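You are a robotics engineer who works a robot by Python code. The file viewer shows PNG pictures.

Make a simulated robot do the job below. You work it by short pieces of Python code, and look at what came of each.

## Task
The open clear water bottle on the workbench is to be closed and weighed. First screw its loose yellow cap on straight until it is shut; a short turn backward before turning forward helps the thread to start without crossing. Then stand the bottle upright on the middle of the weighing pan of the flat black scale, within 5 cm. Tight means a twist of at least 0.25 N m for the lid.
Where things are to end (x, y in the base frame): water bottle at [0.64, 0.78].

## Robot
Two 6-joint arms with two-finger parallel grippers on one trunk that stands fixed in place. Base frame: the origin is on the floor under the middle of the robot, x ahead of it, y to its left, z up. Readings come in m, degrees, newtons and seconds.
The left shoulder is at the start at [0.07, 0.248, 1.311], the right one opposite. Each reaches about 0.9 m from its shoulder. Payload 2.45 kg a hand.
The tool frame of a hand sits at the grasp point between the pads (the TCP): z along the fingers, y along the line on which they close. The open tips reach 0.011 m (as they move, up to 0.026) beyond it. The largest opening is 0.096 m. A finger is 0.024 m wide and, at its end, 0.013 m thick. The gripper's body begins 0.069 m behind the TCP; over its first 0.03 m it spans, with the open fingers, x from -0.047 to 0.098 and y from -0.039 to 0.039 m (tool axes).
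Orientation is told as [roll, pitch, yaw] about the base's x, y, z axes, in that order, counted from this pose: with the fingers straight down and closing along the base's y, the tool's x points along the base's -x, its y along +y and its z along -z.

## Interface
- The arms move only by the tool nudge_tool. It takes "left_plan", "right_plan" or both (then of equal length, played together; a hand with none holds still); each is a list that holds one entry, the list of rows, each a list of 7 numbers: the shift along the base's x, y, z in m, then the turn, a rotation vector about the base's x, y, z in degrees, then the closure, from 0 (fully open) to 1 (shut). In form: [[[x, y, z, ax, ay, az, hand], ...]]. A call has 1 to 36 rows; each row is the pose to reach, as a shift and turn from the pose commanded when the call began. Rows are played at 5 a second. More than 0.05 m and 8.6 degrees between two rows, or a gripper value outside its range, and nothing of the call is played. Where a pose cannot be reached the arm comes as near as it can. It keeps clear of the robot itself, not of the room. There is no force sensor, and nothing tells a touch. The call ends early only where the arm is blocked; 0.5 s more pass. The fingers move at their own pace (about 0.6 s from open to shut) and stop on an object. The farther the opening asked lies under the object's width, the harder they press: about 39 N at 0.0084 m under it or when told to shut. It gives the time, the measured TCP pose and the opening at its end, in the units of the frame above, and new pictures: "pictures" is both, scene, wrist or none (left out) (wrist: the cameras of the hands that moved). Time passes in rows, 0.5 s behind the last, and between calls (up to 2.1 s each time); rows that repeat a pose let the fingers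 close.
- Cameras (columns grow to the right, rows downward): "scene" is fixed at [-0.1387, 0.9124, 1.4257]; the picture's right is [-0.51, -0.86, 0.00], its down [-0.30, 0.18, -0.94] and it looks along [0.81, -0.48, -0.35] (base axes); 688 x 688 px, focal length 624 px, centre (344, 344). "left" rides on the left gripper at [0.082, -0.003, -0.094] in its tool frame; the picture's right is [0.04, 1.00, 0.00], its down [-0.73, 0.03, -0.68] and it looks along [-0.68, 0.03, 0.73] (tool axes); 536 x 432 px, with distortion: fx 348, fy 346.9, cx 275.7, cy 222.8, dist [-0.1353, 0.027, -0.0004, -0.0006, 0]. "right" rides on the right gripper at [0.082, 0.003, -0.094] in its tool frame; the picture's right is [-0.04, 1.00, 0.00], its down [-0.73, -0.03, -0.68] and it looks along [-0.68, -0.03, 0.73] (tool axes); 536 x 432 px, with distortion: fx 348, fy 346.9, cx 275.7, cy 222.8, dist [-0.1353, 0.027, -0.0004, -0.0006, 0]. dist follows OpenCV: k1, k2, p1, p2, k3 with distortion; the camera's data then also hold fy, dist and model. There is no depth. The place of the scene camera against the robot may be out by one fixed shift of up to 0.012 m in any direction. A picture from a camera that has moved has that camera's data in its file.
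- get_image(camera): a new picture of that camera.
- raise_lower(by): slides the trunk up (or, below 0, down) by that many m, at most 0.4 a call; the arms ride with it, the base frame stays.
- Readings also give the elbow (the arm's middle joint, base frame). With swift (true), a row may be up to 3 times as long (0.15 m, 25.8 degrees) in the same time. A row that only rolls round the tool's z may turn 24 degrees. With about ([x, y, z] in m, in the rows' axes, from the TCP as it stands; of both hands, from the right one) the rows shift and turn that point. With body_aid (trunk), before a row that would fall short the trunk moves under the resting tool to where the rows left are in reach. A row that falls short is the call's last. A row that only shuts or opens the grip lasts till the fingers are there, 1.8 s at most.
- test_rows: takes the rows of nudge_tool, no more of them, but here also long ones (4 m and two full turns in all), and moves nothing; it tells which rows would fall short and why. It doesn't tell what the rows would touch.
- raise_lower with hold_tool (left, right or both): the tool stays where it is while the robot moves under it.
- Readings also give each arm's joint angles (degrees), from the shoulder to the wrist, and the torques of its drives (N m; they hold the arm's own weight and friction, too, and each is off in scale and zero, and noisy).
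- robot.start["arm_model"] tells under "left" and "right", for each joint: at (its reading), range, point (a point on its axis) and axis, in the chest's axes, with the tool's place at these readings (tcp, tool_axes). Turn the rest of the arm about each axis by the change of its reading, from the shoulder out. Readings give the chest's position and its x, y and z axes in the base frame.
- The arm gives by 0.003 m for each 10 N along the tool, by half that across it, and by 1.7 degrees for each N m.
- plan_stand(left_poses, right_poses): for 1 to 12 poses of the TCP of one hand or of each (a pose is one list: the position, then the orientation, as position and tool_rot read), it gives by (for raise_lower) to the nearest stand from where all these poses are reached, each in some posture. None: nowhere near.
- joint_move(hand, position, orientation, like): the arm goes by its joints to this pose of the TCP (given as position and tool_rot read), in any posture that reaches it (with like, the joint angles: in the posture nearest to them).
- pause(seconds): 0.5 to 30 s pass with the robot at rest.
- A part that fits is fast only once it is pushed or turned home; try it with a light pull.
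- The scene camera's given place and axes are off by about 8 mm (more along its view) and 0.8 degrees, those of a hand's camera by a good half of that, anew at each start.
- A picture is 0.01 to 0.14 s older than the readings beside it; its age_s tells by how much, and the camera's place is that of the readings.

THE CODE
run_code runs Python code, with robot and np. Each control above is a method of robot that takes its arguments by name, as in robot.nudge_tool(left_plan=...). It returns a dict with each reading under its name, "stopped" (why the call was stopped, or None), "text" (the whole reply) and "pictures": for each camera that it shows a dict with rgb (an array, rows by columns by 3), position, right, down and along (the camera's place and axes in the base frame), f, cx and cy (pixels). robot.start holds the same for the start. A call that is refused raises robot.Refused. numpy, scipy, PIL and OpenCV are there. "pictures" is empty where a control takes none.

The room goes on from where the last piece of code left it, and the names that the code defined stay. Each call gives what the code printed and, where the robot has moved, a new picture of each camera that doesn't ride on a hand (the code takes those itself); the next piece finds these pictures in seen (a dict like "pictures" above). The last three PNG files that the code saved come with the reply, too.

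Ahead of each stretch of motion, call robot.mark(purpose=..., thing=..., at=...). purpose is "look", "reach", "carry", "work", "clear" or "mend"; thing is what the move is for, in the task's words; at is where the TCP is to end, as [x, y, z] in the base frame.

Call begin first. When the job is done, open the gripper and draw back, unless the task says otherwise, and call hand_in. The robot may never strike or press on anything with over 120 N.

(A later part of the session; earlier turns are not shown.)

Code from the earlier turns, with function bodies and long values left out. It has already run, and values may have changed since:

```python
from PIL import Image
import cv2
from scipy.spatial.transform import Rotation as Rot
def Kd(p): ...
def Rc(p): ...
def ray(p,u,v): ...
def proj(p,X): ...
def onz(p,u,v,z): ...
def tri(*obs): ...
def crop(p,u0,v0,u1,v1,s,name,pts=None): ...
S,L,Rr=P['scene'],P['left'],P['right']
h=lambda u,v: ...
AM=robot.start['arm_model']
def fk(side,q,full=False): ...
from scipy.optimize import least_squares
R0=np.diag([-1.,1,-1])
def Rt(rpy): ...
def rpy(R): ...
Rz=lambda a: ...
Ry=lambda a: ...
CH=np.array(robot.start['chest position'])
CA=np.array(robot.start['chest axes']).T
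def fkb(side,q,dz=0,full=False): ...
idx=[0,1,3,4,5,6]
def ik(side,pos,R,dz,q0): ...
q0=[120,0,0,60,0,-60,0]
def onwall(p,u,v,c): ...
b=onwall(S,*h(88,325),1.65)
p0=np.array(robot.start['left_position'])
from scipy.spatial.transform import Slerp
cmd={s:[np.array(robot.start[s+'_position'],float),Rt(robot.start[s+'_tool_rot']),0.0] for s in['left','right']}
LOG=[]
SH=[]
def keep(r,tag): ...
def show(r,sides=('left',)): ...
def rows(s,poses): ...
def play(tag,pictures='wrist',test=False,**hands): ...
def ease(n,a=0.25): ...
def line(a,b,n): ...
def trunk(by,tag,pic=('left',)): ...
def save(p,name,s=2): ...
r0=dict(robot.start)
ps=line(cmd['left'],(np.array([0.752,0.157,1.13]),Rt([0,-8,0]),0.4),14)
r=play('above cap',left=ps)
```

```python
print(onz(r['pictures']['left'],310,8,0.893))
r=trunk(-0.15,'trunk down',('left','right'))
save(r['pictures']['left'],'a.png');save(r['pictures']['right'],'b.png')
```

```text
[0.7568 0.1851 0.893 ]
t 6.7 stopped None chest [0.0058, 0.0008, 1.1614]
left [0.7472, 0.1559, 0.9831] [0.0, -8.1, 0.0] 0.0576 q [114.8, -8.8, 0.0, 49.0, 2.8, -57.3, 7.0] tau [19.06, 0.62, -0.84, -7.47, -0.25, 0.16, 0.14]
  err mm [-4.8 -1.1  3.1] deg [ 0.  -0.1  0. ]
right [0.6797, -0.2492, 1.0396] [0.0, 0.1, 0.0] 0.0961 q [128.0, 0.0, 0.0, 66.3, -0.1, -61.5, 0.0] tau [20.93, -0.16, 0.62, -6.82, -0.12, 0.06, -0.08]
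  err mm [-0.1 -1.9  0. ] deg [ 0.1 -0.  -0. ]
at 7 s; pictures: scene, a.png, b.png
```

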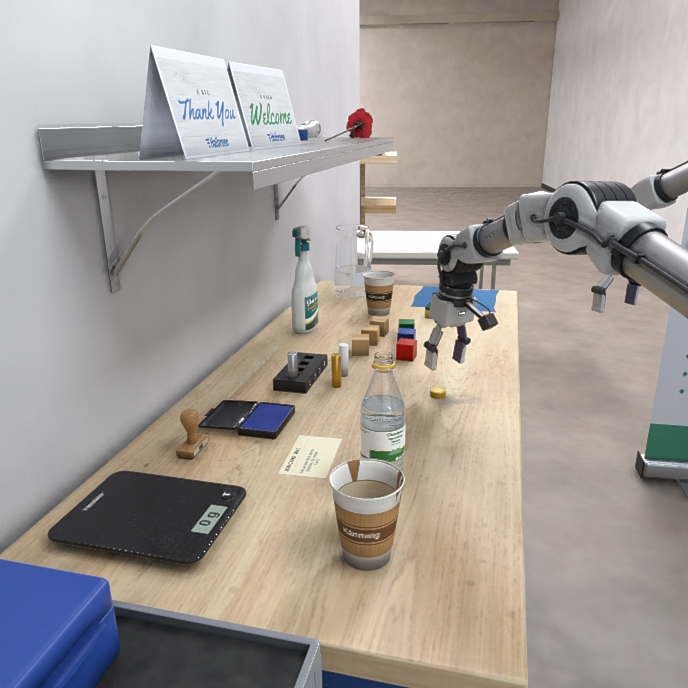

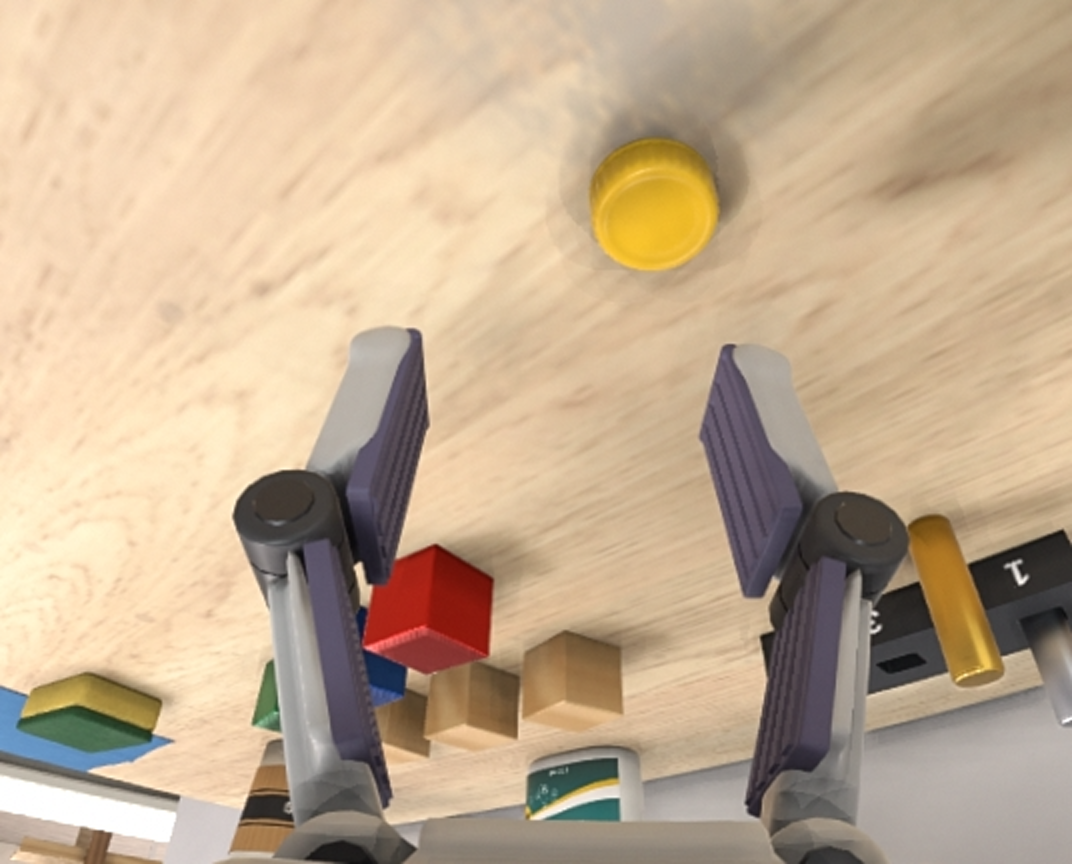

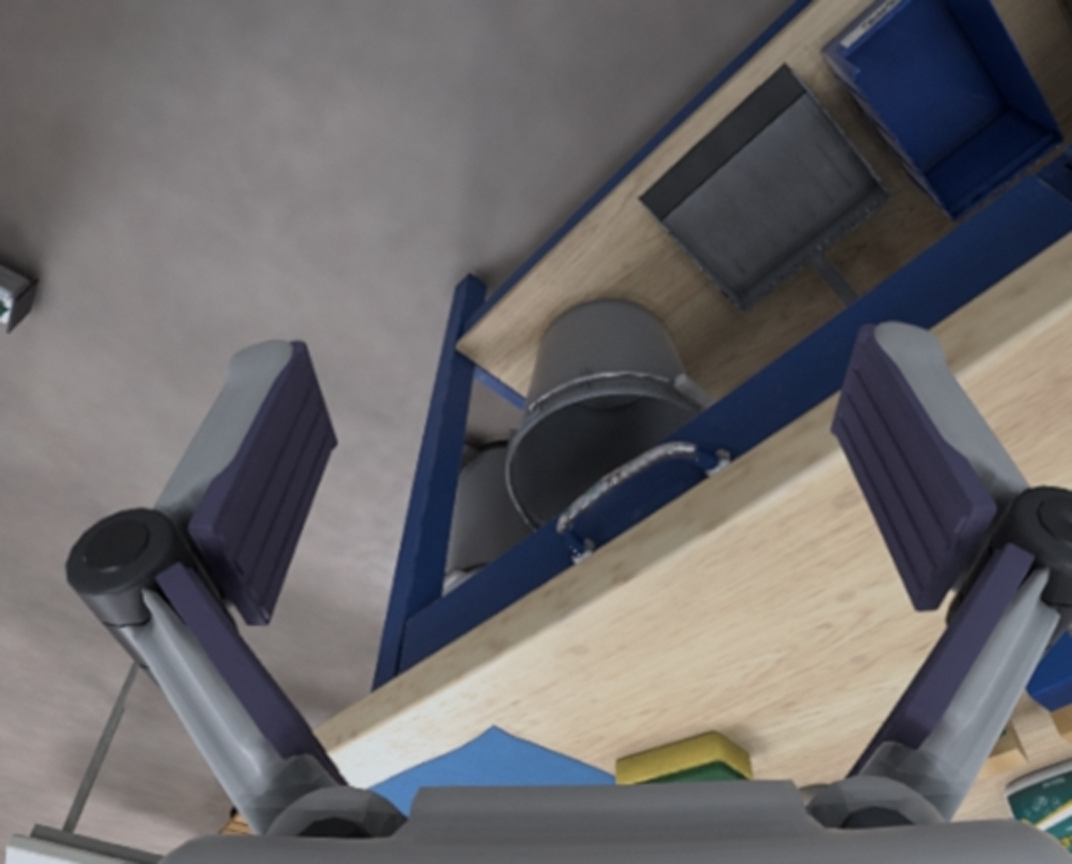

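```python
for p in SH:
    print(p['side'],p['tag'],p['tR'].T@(p['position']-p['tp']),(Rc(p)@p['tR']).round(4).tolist())
for tag,r in LOG:
    print(tag,np.array(r['left_position']),np.array(r['chest position']),r['chest axes'],np.array(r['chest axes']).T@fk('left',r['left_joint angles'])[0]+r['chest position'])
LS=[p for p in SH if p['side']=='left']
def ortho(p,x0,x1,y0,y1,z,res):
    xs=np.arange(x0,x1,res);ys=np.arange(y0,y1,res)
    X,Y=np.meshgrid(xs,ys,indexing='ij');Pts=np.c_[X.ravel(),Y.ravel(),np.full(X.size,z)]
    c=(Pts-p['position'])@Rc(p).T
    xn=c[:,0]/c[:,2];yn=c[:,1]/c[:,2];r2=xn*xn+yn*yn;K,d=Kd(p)
    k=1+d[0]*r2+d[1]*r2*r2
    u=K[0,0]*(xn*k+2*d[2]*xn*yn+d[3]*(r2+2*xn*xn))+K[0,2];v=K[1,1]*(yn*k+d[2]*(r2+2*yn*yn)+2*d[3]*xn*yn)+K[1,2]
    u[c[:,2]<0.01]=-10
    return cv2.remap(p['rgb'],u.reshape(X.shape).astype('f4'),v.reshape(X.shape).astype('f4'),cv2.INTER_CUBIC)
ims=[ortho(p,0.68,1.1,-0.1,0.45,0.88,0.001) for p in LS+[S]]
Image.fromarray(np.vstack([np.hstack(ims[:2]),np.hstack(ims[2:])])).save('a.png')
crop(LS[2],280,55,375,150,10,'b.png')
crop(LS[2],150,150,430,310,5,'c.png')
```

```text
left start [ 0.0808 -0.0042 -0.0932] [[0.0394, 0.9992, 0.001], [-0.7347, 0.0296, -0.6778], [-0.6772, 0.026, 0.7353]]
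right start [ 0.0826  0.0027 -0.0936] [[-0.04, 0.9992, -0.0018], [-0.7335, -0.0306, -0.679], [-0.6785, -0.0258, 0.7342]]
left above cap [ 0.0813 -0.0021 -0.0925] [[0.0413, 0.9992, -0.0018], [-0.7328, 0.0291, -0.6798], [-0.6792, 0.0294, 0.7334]]
left trunk down [ 0.0805 -0.0024 -0.0927] [[0.0416, 0.9992, -0.0032], [-0.733, 0.0283, -0.6797], [-0.6789, 0.0306, 0.7336]]
right trunk down [ 0.0831  0.0028 -0.0939] [[-0.041, 0.9992, -0.0003], [-0.7344, -0.0303, -0.678], [-0.6775, -0.0276, 0.7351]]
start [0.4341 0.4793 1.2237] [0.0051 0.0015 1.3106] [[1.0, 0.0, -0.0037], [0.0, 1.0, -0.0013], [0.0037, 0.0013, 1.0]] [0.43   0.4771 1.226 ]
above cap [0.7496 0.1551 1.1317] [ 0.0059 -0.0012  1.3101] [[1.0, 0.0, -0.0051], [0.0, 1.0, 0.0004], [0.0051, -0.0004, 1.0]] [0.7455 0.1536 1.1341]
trunk down [0.7472 0.1559 0.9831] [0.0058 0.0008 1.1614] [[1.0, 0.0, -0.0048], [0.0, 1.0, 0.0003], [0.0048, -0.0003, 1.0]] [0.745  0.1557 0.9839]
at 7 s; pictures: a.png, b.png, c.png
```

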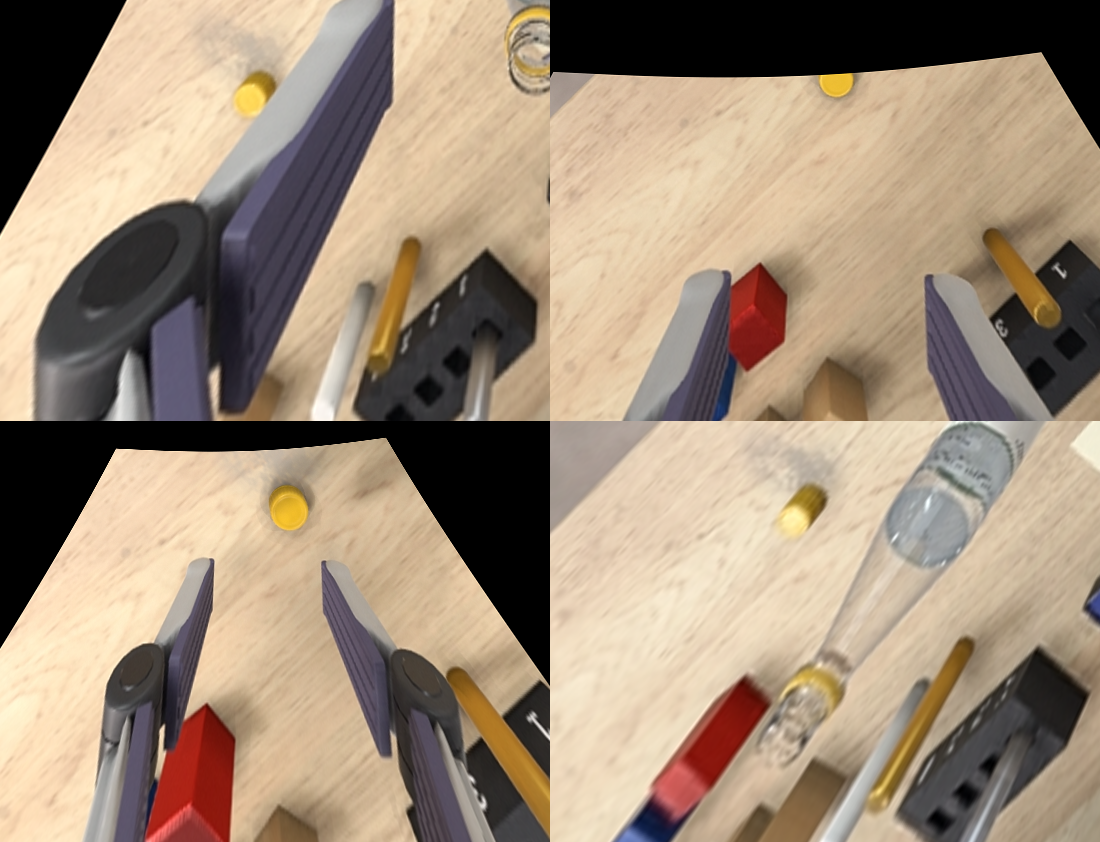

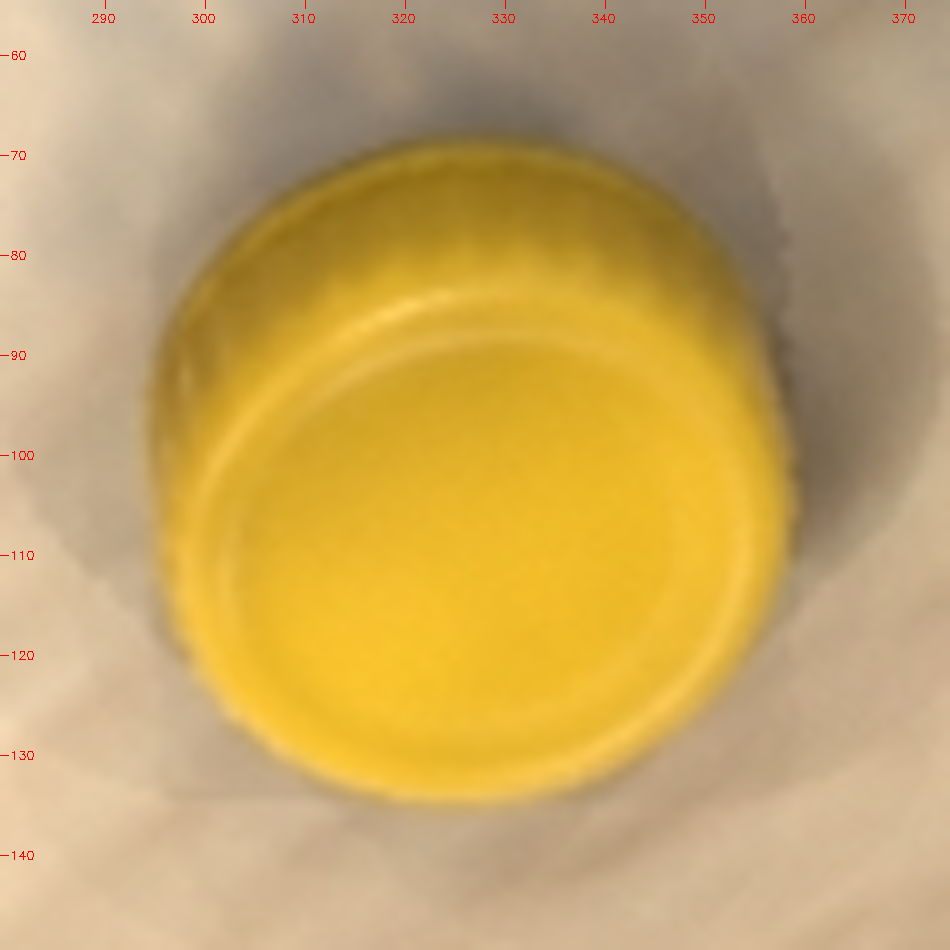

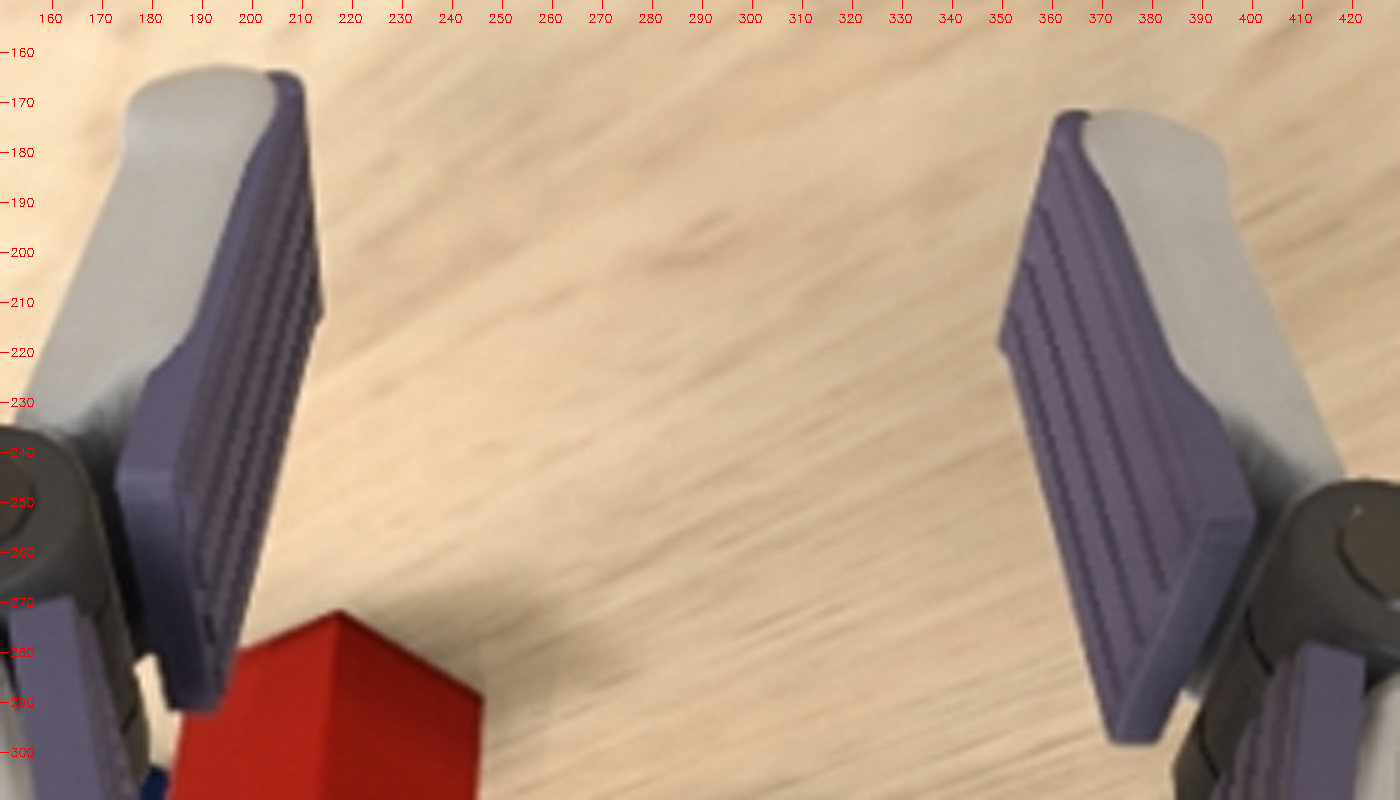

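```python
print(tri((LS[0],86,227),(LS[2],326.5,108.5)))
print(tri((LS[0],86,227),(LS[2],326.5,108.5),(S,437.5,389.5)))
print(tri((LS[1],232.5,160),(LS[2],217.5,272)))
print('gold top',tri((LS[0],*h(357,622)),(LS[1],*h(877,388)),(LS[2],*h(977,676))))
print('1',tri((LS[0],*h(424,586)),(LS[1],*h(917,349)),(LS[2],*h(1017,573))))
ims=[ortho(p,0.60,1.1,-0.1,0.45,0.905,0.001) for p in LS+[S]]
Image.fromarray(np.vstack([np.hstack(ims[:2]),np.hstack(ims[2:])])).save('a.png')
```

```text
(array([0.7419, 0.18  , 0.921 ]), [0.0015, 0.0015])
(array([0.745 , 0.1779, 0.9105]), [0.0049, 0.0061, 0.0084])
(array([0.9215, 0.1128, 0.9045]), [0.0001, 0.0001])
gold top (array([0.8895, 0.3222, 0.9772]), [0.0017, 0.0016, 0.0004])
1 (array([0.9096, 0.3737, 0.9222]), [0.0028, 0.0025, 0.0007])
at 7 s; pictures: a.png
```

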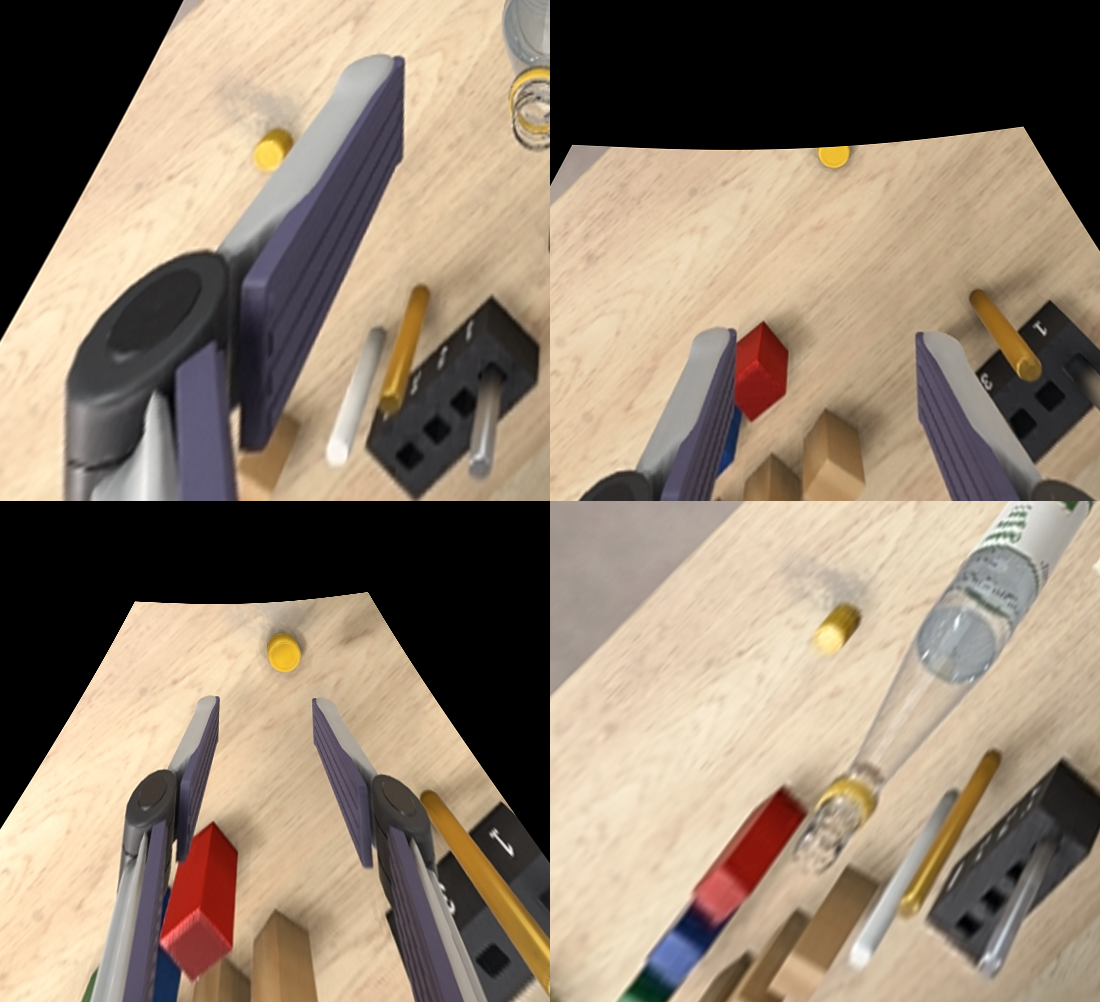

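```python
def woodmask(im):
    f=cv2.GaussianBlur(im,(0,0),1.5).astype(float);r,g,b=f[...,0],f[...,1],f[...,2]
    return (r>140)&(r-b>20)&(r-b<85)&(r-g<45)&(r-g>4)&(g>b)
def hp(im):
    g=im.astype('f4').mean(2);return cv2.GaussianBlur(g,(0,0),1.0)-cv2.GaussianBlur(g,(0,0),5)
def match(pa,pb,z,box=(0.2,1.2,-0.2,0.95),res=0.001,W=18,Sr=20,step=16,thr=0.7):
    A=ortho(pa,*box,z,res);B=ortho(pb,*box,z,res)
    ma=cv2.erode(woodmask(A).astype('u1'),np.ones((2*W+9,2*W+9),'u1'));mb=cv2.erode(woodmask(B).astype('u1'),np.ones((2*W+9,2*W+9),'u1'))
    a=hp(A);b=hp(B);out=[]
    for i in range(W+Sr,A.shape[0]-W-Sr,step):
        for j in range(W+Sr,A.shape[1]-W-Sr,step):
            if not(ma[i,j] and mb[i,j]):continue
            c=cv2.matchTemplate(b[i-W-Sr:i+W+Sr+1,j-W-Sr:j+W+Sr+1],a[i-W:i+W+1,j-W:j+W+1],cv2.TM_CCOEFF_NORMED)
            k,l=np.unravel_index(c.argmax(),c.shape)
            if c[k,l]<thr or not(0<k<2*Sr and 0<l<2*Sr):continue
            H=np.array([[c[k+1,l]+c[k-1,l]-2*c[k,l],(c[k+1,l+1]+c[k-1,l-1]-c[k+1,l-1]-c[k-1,l+1])/4],[0,c[k,l+1]+c[k,l-1]-2*c[k,l]]]);H[1,0]=H[0,1]
            if np.linalg.eigvalsh(H).max()>-0.005:continue
            d=-np.linalg.solve(H,[(c[k+1,l]-c[k-1,l])/2,(c[k,l+1]-c[k,l-1])/2])
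            if abs(d).max()>1:continue
            Xa=[box[0]+i*res,box[2]+j*res,z];Xb=[box[0]+(i+k-Sr+d[0])*res,box[2]+(j+l-Sr+d[1])*res,z]
            out.append([*proj(pa,Xa)[0],*proj(pb,Xb)[0]])
    return np.array(out).reshape(-1,4)
def norm(p,uv):
    K,d=Kd(p);n=cv2.undistortPointsIter(np.array(uv,float).reshape(-1,1,2),K,d,None,None,(3,100,1e-10))[:,0];return np.c_[n,np.ones(len(n))]
# nominal mount
Mt=np.array([0.0815,-0.003,-0.0935]);MR=Rot.from_matrix(np.mean([Rc(p)@p['tR'] for p in LS],0)).as_matrix()
cp=[np.array([0.4341,0.4793,1.2237]),np.array([0.752,0.157,1.13]),np.array([0.752,0.157,0.98])]
off=np.mean([p['tp']-c for p,c in zip(LS,cp)]+[p['position']-p['tR']@Mt-c for p,c in zip(LS,cp)],0);print(off)
V=LS+[S]
M={}
for i in range(4):
    for j in range(i+1,4):
        M[i,j]=match(V[i],V[j],0.904,thr=0.6 if j==3 else 0.7);print(i,j,len(M[i,j]))
```

```text
[-0.002  -0.0009  0.0013]
0 1 118
0 2 93
0 3 21
1 2 159
1 3 10
2 3 8
at 7 s; pictures: none, as the robot has not moved
```

```python
EX=[ # extra 3D point observations (view index, u, v)
 [(0,86,227),(2,326.5,108.5),(3,437.5,389.5)],
 [(0,*h(357,622)),(1,*h(877,388)),(2,*h(977,676)),(3,*h(672,710))],
 [(0,*h(598,309)),(3,*h(651,956))],[(0,*h(664,371)),(3,*h(556,947))],[(0,*h(543,459)),(3,*h(598,871))],[(0,*h(820,348)),(3,*h(453,990))],[(0,*h(754,558)),(3,*h(379,835))],
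 [(0,243.5,217),(3,383,355)]]
def ba(V,prior,M,EX,x0=None,verbose=True):
    # prior[i]=(tcp pos, tool R, sigma_pos, sigma_deg) or None for the scene camera
    n=len(V);N={k:(norm(V[k[0]],m[:,:2]),norm(V[k[1]],m[:,2:])) for k,m in M.items() if len(m)}
    E=[[(i,norm(V[i],[[u,v]])[0]) for i,u,v in e] for e in EX]
    def cams(x):
        out=[];mt=Mt+x[0:3]*1e-3;mR=Rot.from_rotvec(np.radians(x[3:6])).as_matrix()@MR
        for i in range(n):
            y=x[7+6*i:13+6*i];dR=Rot.from_rotvec(np.radians(y[3:])).as_matrix()
            if prior[i] is None: out.append((V[i]['position']+y[:3]*1e-3,Rc(V[i])@dR.T))
            else:
                R=dR@prior[i][1];out.append((prior[i][0]+y[:3]*1e-3+R@mt,mR@R.T))
        return out,mt,mR
    def f(x):
        C,_,_=cams(x);z=0.9+x[6]*1e-3;res=[x[0:3]/3,x[3:6]/0.4]
        for i in range(n):
            y=x[7+6*i:13+6*i]
            res+= [y[:3]/10,y[3:]/0.8] if prior[i] is None else [y[:3]/prior[i][2],y[3:]/prior[i][3]]
        for (i,j),(a,b) in N.items():
            wa=a@C[i][1];wb=b@C[j][1];la=(z-C[i][0][2])/wa[:,2];lb=(z-C[j][0][2])/wb[:,2]
            Xa=C[i][0]+wa*la[:,None];Xb=C[j][0]+wb*lb[:,None]
            sg=0.6*np.hypot(la/V[i]['f'],lb/V[j]['f'])*max(1,(len(a)/40)**.5)
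            e=(Xa-Xb)[:,:2]/sg[:,None];nr=np.linalg.norm(e,axis=1,keepdims=True)
            res.append((e*np.sqrt(np.log1p(nr**2)+1e-12)/(nr+1e-6)).ravel())
        for e in E:
            A=np.zeros((3,3));b=np.zeros(3)
            for i,a in e:
                w=a@C[i][1];w/=np.linalg.norm(w);Q=np.eye(3)-np.outer(w,w);A+=Q;b+=Q@C[i][0]
            X=np.linalg.solve(A,b)
            for i,a in e:
                c=C[i][1]@(X-C[i][0]);res.append((c[:2]/c[2]-a[:2])*V[i]['f']/1.5)
        return np.concatenate(res)
    x=np.zeros(7+6*n);x[6]=4
    if x0 is not None:x[:len(x0)]=x0
    s=least_squares(f,x);C,mt,mR=cams(s.x);sd=np.sqrt(np.diag(np.linalg.inv(s.jac.T@s.jac)))
    if verbose:
        print('cost',s.cost,len(s.fun),'mount',s.x[:6].round(2),sd[:6].round(2),'z',0.9+s.x[6]*1e-3,sd[6].round(1));print(s.x[7:].reshape(-1,6).round(2))
    out=[]
    for p,(c,R) in zip(V,C):
        q=dict(p);q['position']=c;q['right'],q['down'],q['along']=R;out.append(q)
    return out,mt,mR,0.9+s.x[6]*1e-3,s.x
prior=[(p['tp']*0.5+0.5*(c+off),p['tR'],1.0,0.1) for p,c in zip(LS,cp)]+[None]
V2,mt,mR,zt,xb=ba(V,prior,M,EX)
M={(i,j):match(V2[i],V2[j],zt,Sr=5,thr=0.55 if j==3 else 0.7) for i in range(4) for j in range(i+1,4)}
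print({k:len(m) for k,m in M.items()})
V2,mt,mR,zt,xb=ba(V,prior,M,EX,xb)
for e in EX: print(tri(*[(V2[i],u,v) for i,u,v in e]))
```

```text
cost 95.50531270382501 886 mount [-1.37 -1.59  1.21 -0.26 -0.23  0.67] [2.79 2.88 2.86 0.1  0.13 0.13] z 0.9036244617678929 3.2
[[  0.69   0.14  -0.35  -0.1    0.01  -0.02]
 [ -0.27  -0.01  -0.47   0.03   0.01   0.04]
 [ -0.29  -0.31   0.61   0.05  -0.     0.04]
 [-12.71  17.77  21.33   0.08   0.39   0.2 ]]
{(0, 1): 119, (0, 2): 90, (0, 3): 40, (1, 2): 156, (1, 3): 16, (2, 3): 5}
cost 74.29333077811478 920 mount [-1.13 -1.51  0.85 -0.28 -0.22  0.7 ] [2.78 2.88 2.85 0.1  0.13 0.13] z 0.9038079200175512 3.2
[[  0.62   0.15  -0.29  -0.09   0.02  -0.02]
 [ -0.24   0.08  -0.44   0.01   0.01   0.04]
 [ -0.28  -0.4    0.56   0.05  -0.01   0.04]
 [-10.37  16.9   16.79   0.07   0.21   0.14]]
(array([0.7509, 0.1783, 0.9079]), [0.0044, 0.0018, 0.0039])
(array([0.899 , 0.3288, 0.9659]), [0.0056, 0.0013, 0.0043, 0.0071])
(array([0.6124, 0.5179, 0.8834]), [0.0016, 0.0016])
(array([0.6682, 0.5755, 0.8793]), [0.0007, 0.0007])
(array([0.7714, 0.4857, 0.8754]), [0.001, 0.001])
(array([0.6227, 0.6807, 0.9019]), [0.0018, 0.0018])
(array([0.8168, 0.6721, 0.9417]), [0.0011, 0.0011])
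(array([0.5402, 0.4578, 1.1082]), [0.001, 0.001])
at 7 s; pictures: none, as the robot has not moved
```

```python
crop(S,265,390,365,490,9,'a.png');crop(LS[0],245,140,345,240,9,'b.png')
M2={k:m for k,m in M.items() if k[1]<3}
card=np.array([[*h(598,309),*h(651,956)],[*h(664,371),*h(556,947)],[*h(543,459),*h(598,871)]])
M2[0,3]=card
V2,mt,mR,zt,xb=ba(V,prior,M2,EX[:2]+EX[5:])
for e in EX: print(tri(*[(V2[i],u,v) for i,u,v in e]))
A=ortho(V2[0],0.35,1.0,0.0,0.85,zt,0.001);B=ortho(V2[3],0.35,1.0,0.0,0.85,zt,0.001)
Image.fromarray(np.hstack([A,B])).save('c.png')
```

```text
cost 10.385378492335041 792 mount [ 0.52 -0.12  0.01 -0.26 -0.23  0.63] [2.84 2.91 2.9  0.1  0.14 0.13] z 0.9041035254796742 3.2
[[ 0.15  0.44 -0.02 -0.08  0.02  0.01]
 [-0.1  -0.11 -0.47  0.02 -0.    0.02]
 [-0.11 -0.35  0.46  0.04  0.    0.02]
 [ 5.82  1.39  3.06  0.26 -0.73 -0.29]]
(array([0.7447, 0.1802, 0.917 ]), [0.0009, 0.0002, 0.0007])
(array([0.8917, 0.3263, 0.9728]), [0.0007, 0.0013, 0.0008, 0.0005])
(array([0.5978, 0.518 , 0.9066]), [0.0011, 0.0011])
(array([0.6503, 0.5726, 0.904 ]), [0.0002, 0.0002])
(array([0.7457, 0.4874, 0.9029]), [0.0, 0.0])
(array([0.6079, 0.6728, 0.9247]), [0.0007, 0.0007])
(array([0.7897, 0.6635, 0.9657]), [0.0007, 0.0007])
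(array([0.5283, 0.4598, 1.1191]), [0.0001, 0.0001])
at 7 s; pictures: a.png, b.png, c.png
```

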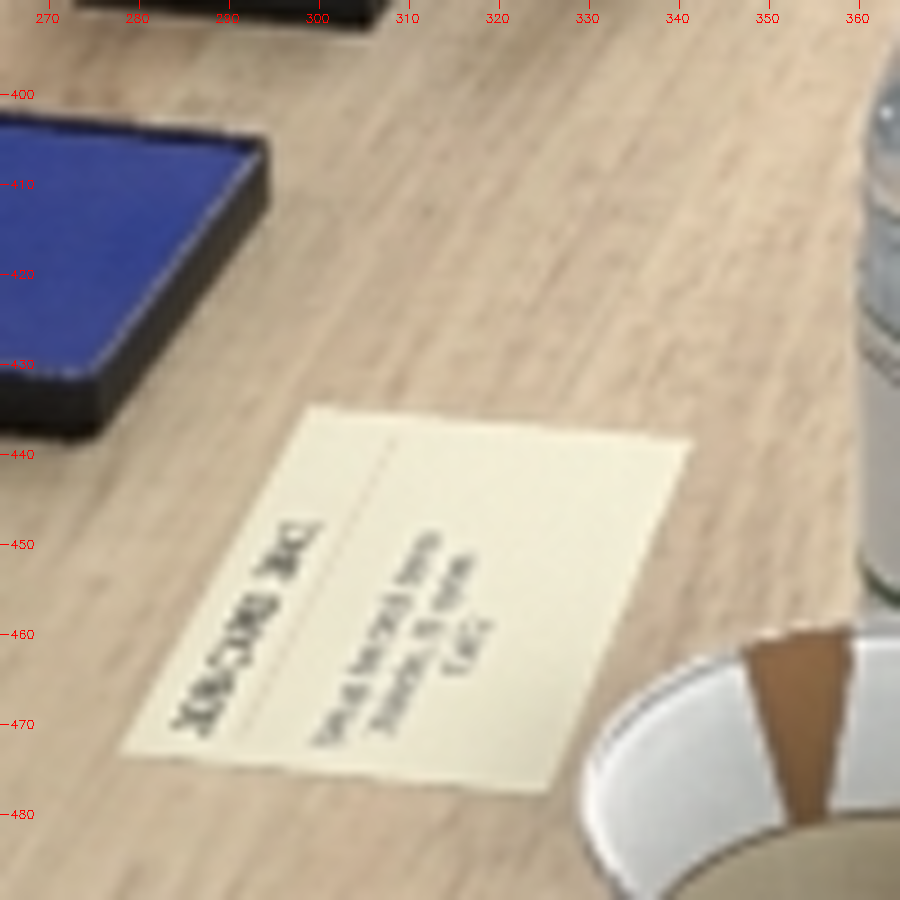

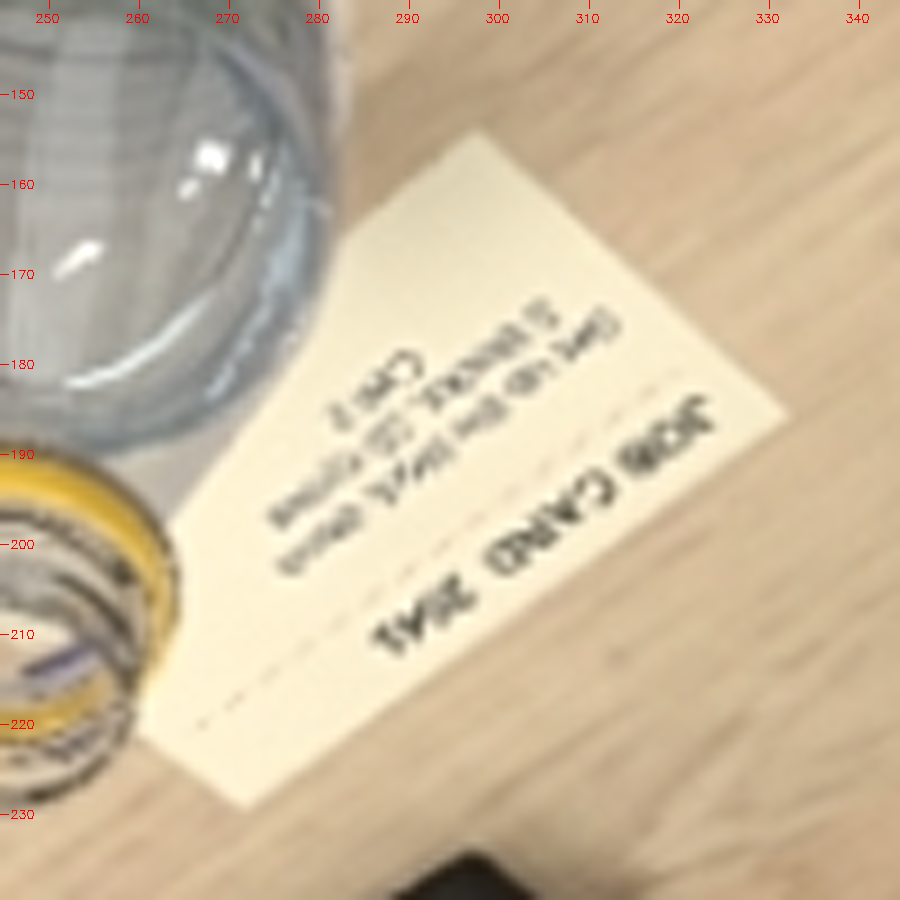

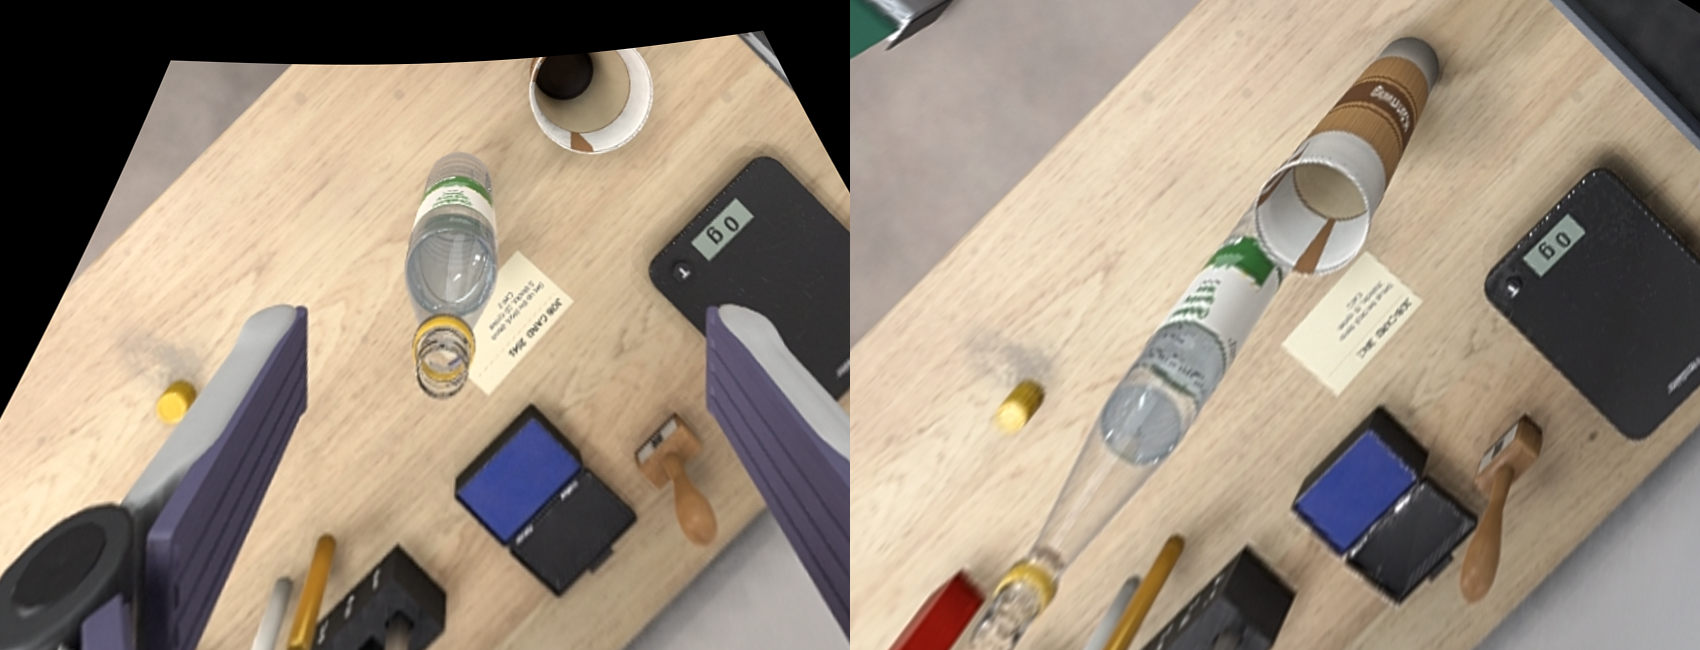

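```python
def pair(p,a,b,w,mR=None,mt_=None):
    wa=norm(p,[a])[0]@mR;wb=norm(p,[b])[0]@mR
    s=np.linalg.lstsq(np.c_[-wa,wb],[0,w,0],rcond=None)[0]
    return mt_+(wa*s[0]+wb*s[1])/2,(wb*s[1]-wa*s[0])
for n,a,b in [('tip near',(210,167),(360.5,175)),('tip far',(214,212),(349.5,218)),('base near',(185,244),(391.5,253)),('base far',(194,291),(371.5,298))]:
    print(n,*pair(LS[2],a,b,0.0576,mR,mt))
crop(LS[0],90,170,180,330,6,'a.png');crop(LS[0],390,180,490,340,6,'b.png')
def circ(c,r,n=72,R=np.eye(3)):
    t=np.linspace(0,2*np.pi,n,endpoint=False);return np.array(c)+np.c_[r*np.cos(t),r*np.sin(t),0*t]@R.T
crop(LS[2],280,55,375,150,10,'c.png',np.r_[proj(V2[2],circ([.7447,.1802,.917],.0145)),proj(V2[2],circ([.7447,.1802,.904],.015))])
```

```text
tip near [0.008  0.0042 0.0169] [-0.0003  0.0576 -0.0002]
tip far [-0.0145  0.0043  0.017 ] [-0.0001  0.0576 -0.0001]
base near [ 0.0125  0.0041 -0.028 ] [-0.0003  0.0576 -0.0003]
base far [-0.0099  0.004  -0.0274] [-0.0003  0.0576 -0.0004]
at 7 s; pictures: a.png, b.png, c.png
```

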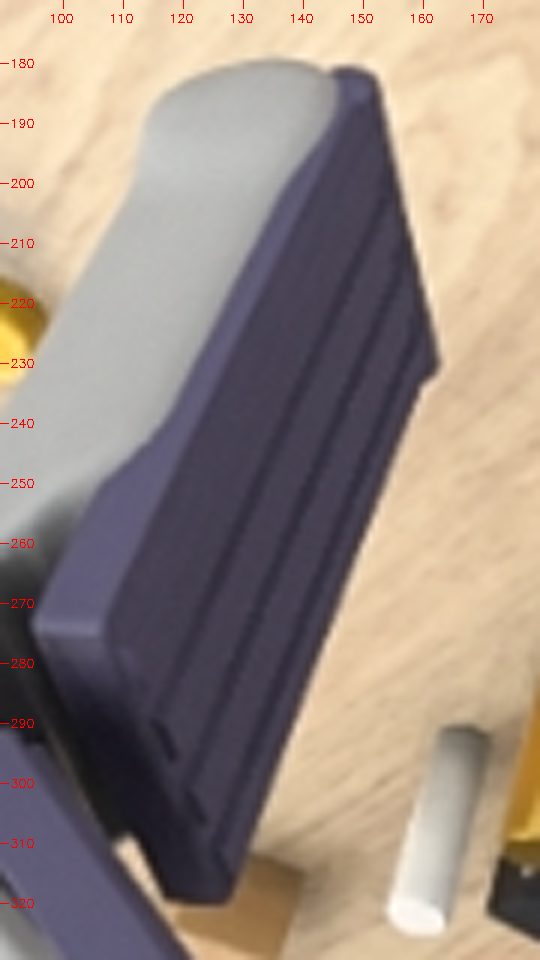

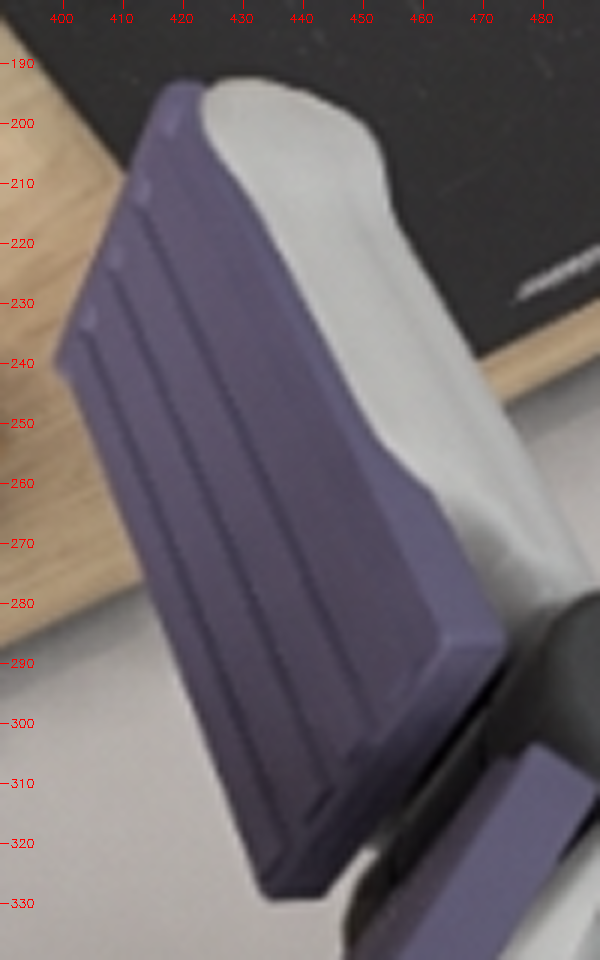

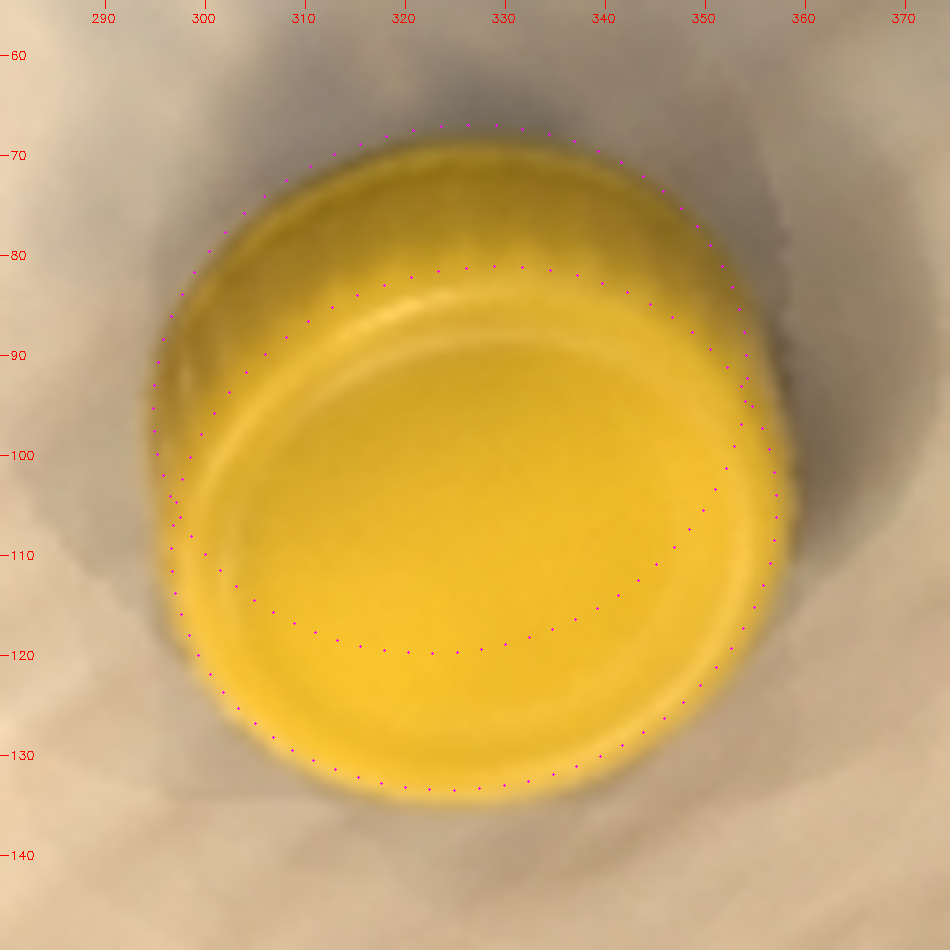

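```python
Fo=[((152.5,184),(416.5,196)),((162.5,230.5),(398.7,240)),((106.5,274.5),(463,286.5)),((127.5,319.5),(433.5,328.5))]
Fm=[((210,167),(360.5,175)),((214,212),(349.5,218)),((185,244),(391.5,253)),((194,291),(371.5,298))]
for (a,b),(c,d) in zip(Fo,Fm):
    print(pair(LS[0],a,b,0.0959,mR,mt)[0],pair(LS[2],c,d,0.0576,mR,mt)[0])
# unknown extra gap e at each corner, from x being the same at both openings
for (a,b),(c,d) in zip(Fo,Fm):
    for e in [0,0.001,0.002,0.003]:
        print(e,pair(LS[0],a,b,0.0959+e,mR,mt)[0],pair(LS[2],c,d,0.0576+e,mR,mt)[0])
    print()
```

```text
[0.0076 0.0043 0.0056] [0.008  0.0042 0.0169]
[-0.0152  0.0042  0.0054] [-0.0145  0.0043  0.017 ]
[ 0.0103  0.0039 -0.038 ] [ 0.0125  0.0041 -0.028 ]
[-0.0119  0.0039 -0.0378] [-0.0099  0.004  -0.0274]
0 [0.0076 0.0043 0.0056] [0.008  0.0042 0.0169]
0.001 [0.0069 0.0044 0.0066] [0.0067 0.0044 0.0188]
0.002 [0.0061 0.0045 0.0076] [0.0054 0.0045 0.0207]
0.003 [0.0053 0.0046 0.0087] [0.0042 0.0046 0.0226]

0 [-0.0152  0.0042  0.0054] [-0.0145  0.0043  0.017 ]
0.001 [-0.0163  0.0043  0.0064] [-0.0162  0.0044  0.0189]
0.002 [-0.0173  0.0044  0.0074] [-0.0179  0.0045  0.0208]
0.003 [-0.0183  0.0044  0.0085] [-0.0195  0.0047  0.0227]

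0 [ 0.0103  0.0039 -0.038 ] [ 0.0125  0.0041 -0.028 ]
0.001 [ 0.0095  0.004  -0.0374] [ 0.0113  0.0043 -0.0268]
0.002 [ 0.0088  0.0041 -0.0368] [ 0.0101  0.0044 -0.0257]
0.003 [ 0.008   0.0042 -0.0362] [ 0.0089  0.0045 -0.0245]

0 [-0.0119  0.0039 -0.0378] [-0.0099  0.004  -0.0274]
0.001 [-0.0129  0.004  -0.0373] [-0.0115  0.0041 -0.0263]
0.002 [-0.0138  0.0041 -0.0367] [-0.0131  0.0042 -0.0251]
0.003 [-0.0148  0.0042 -0.0361] [-0.0147  0.0044 -0.024 ]
at 7 s; pictures: none, as the robot has not moved
```

```python
Mt=mt+np.array([0.004,-0.0043,0.003]);MR=mR.copy();print(Mt)
import inspect
src_sig=dict(t=0.7,r=0.15)
def ba(V,prior,M,EX,x0=None,verbose=True,st=1.0,sr=0.2):
    n=len(V);N={k:(norm(V[k[0]],m[:,:2]),norm(V[k[1]],m[:,2:])) for k,m in M.items() if len(m)}
    E=[[(i,norm(V[i],[[u,v]])[0]) for i,u,v in e] for e in EX]
    def cams(x):
        out=[];mt=Mt+x[0:3]*1e-3;mR=Rot.from_rotvec(np.radians(x[3:6])).as_matrix()@MR
        for i in range(n):
            y=x[7+6*i:13+6*i];dR=Rot.from_rotvec(np.radians(y[3:])).as_matrix()
            if prior[i] is None: out.append((V[i]['position']+y[:3]*1e-3,Rc(V[i])@dR.T))
            else:
                R=dR@prior[i][1];out.append((prior[i][0]+y[:3]*1e-3+R@mt,mR@R.T))
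        return out,mt,mR
    def f(x):
        C,_,_=cams(x);z=0.9+x[6]*1e-3;res=[x[0:3]/st,x[3:6]/sr]
        for i in range(n):
            y=x[7+6*i:13+6*i]
            res+= [y[:3]/10,y[3:]/0.8] if prior[i] is None else [y[:3]/prior[i][2],y[3:]/prior[i][3]]
        for (i,j),(a,b) in N.items():
            wa=a@C[i][1];wb=b@C[j][1];la=(z-C[i][0][2])/wa[:,2];lb=(z-C[j][0][2])/wb[:,2]
            Xa=C[i][0]+wa*la[:,None];Xb=C[j][0]+wb*lb[:,None]
            sg=0.5*np.hypot(la/V[i]['f'],lb/V[j]['f'])*max(1,(len(a)/40)**.5)
            e=(Xa-Xb)[:,:2]/sg[:,None];nr=np.linalg.norm(e,axis=1,keepdims=True)
            res.append((e*np.sqrt(np.log1p(nr**2)+1e-12)/(nr+1e-6)).ravel())
        for e in E:
            A=np.zeros((3,3));b=np.zeros(3)
            for i,a in e:
                w=a@C[i][1];w/=np.linalg.norm(w);Q=np.eye(3)-np.outer(w,w);A+=Q;b+=Q@C[i][0]
            X=np.linalg.solve(A,b)
            for i,a in e:
                c=C[i][1]@(X-C[i][0]);res.append((c[:2]/c[2]-a[:2])*V[i]['f']/1.0)
        return np.concatenate(res)
    x=np.zeros(7+6*n)
    if x0 is not None:x[:len(x0)]=x0
    s=least_squares(f,x);C,mt,mR=cams(s.x);sd=np.sqrt(np.diag(np.linalg.inv(s.jac.T@s.jac)))
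    if verbose:
        print('cost',s.cost,len(s.fun),'mount',s.x[:6].round(2),sd[:6].round(2),'z',0.9+s.x[6]*1e-3,sd[6].round(1));print(s.x[7:].reshape(-1,6).round(2))
    out=[]
    for p,(c,R) in zip(V,C):
        q=dict(p);q['position']=c;q['right'],q['down'],q['along']=R;q['Rt']=R.T@mR;q['tcp']=c-q['Rt']@mt;out.append(q)
    return out,mt,mR,0.9+s.x[6]*1e-3,s.x
M2[0,3]=np.array([[297.5,153.8,325.6,477.6],[332.3,185.5,277.7,473.3],[271.8,229.4,298.8,434.6]])
EX=[[(0,86,227),(2,326.8,109),(3,437.5,389.5)]]+[EX[1]]+EX[5:]
V2,mt,mR,zt,xb=ba(V,prior,M2,EX)
for i in range(3): print(V2[i]['tcp'],V2[i]['tcp']-cp[i])
for e in EX: print(tri(*[(V2[i],u,v) for i,u,v in e]))
# silhouette fit of the cap
def yellow_edge(p,box):
    u0,v0,u1,v1=box;im=cv2.resize(p['rgb'][v0:v1,u0:u1].astype('f4'),None,fx=4,fy=4,interpolation=cv2.INTER_CUBIC)
    sat=(im[...,0]-im[...,2])/(im[...,0]+1)
    m=(sat>0.52).astype('u1');c=max(cv2.findContours(m,cv2.RETR_EXTERNAL,cv2.CHAIN_APPROX_NONE)[0],key=cv2.contourArea)[:,0]
    return (c+.5)/4-.5+[u0,v0]
def hull_d(pts,P):
    hl=cv2.convexHull(pts.astype('f4'))
    return np.array([cv2.pointPolygonTest(hl,(float(u),float(v)),True) for u,v in P])
E2=yellow_edge(LS[2],(280,55,375,150))[::6]
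def capm(x,z0): return np.r_[circ([x[0],x[1],z0],x[2]),circ([x[0],x[1],z0+x[3]-0.001],x[2]),circ([x[0],x[1],z0+x[3]],x[2]-0.001)]
s=least_squares(lambda x:hull_d(proj(V2[2],capm(x,zt)),E2),[.741,.176,.015,.013],diff_step=1e-4,x_scale=1e-3)
print(s.x,np.abs(s.fun).mean());cap0=s.x
off=V2[2]['tcp']-cp[2]
G=np.array([cap0[0],cap0[1],zt+0.0258+0.0015])-off
print(G,play('t',test=True,left=line(cmd['left'],(G,Rt([0,0,0]),0.45),5)),ik('left',G,Rt([0,0,0]),-0.15,q0))
```

```text
[ 0.086  -0.0074 -0.0905]
cost 10.16470817936326 792 mount [ 0.01  0.01 -0.03 -0.03 -0.07  0.07] [0.99 1.   0.99 0.09 0.11 0.11] z 0.9003672337541976 1.5
[[ 0.05  0.44 -0.16 -0.09  0.02 -0.01]
 [ 0.02 -0.11 -0.31  0.04 -0.    0.02]
 [-0.11 -0.33  0.48  0.05 -0.01  0.03]
 [ 3.72 -0.77 -1.77  0.24 -0.72 -0.37]]
[0.4331 0.4793 1.2242] [-0.001  -0.      0.0005]
[0.7498 0.1555 1.1312] [-0.0022 -0.0015  0.0012]
[0.7485 0.1556 0.9827] [-0.0035 -0.0014  0.0027]
(array([0.7417, 0.1762, 0.9125]), [0.0005, 0.0, 0.0005])
(array([0.8883, 0.3227, 0.9688]), [0.0006, 0.0012, 0.0009, 0.0])
(array([0.6042, 0.6696, 0.9203]), [0.0005, 0.0005])
(array([0.7861, 0.6602, 0.9614]), [0.0006, 0.0006])
(array([0.5264, 0.4558, 1.1137]), [0.0002, 0.0002])
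[0.7421 0.1766 0.0155 0.0123] 0.19624585192510713
[0.7456 0.178  0.925 ] every row is in reach (array([101.2,  -6.1,   0. ,  30.1,   1.2, -71.1,   5.6]), 0.0)
at 7 s; pictures: scene
```

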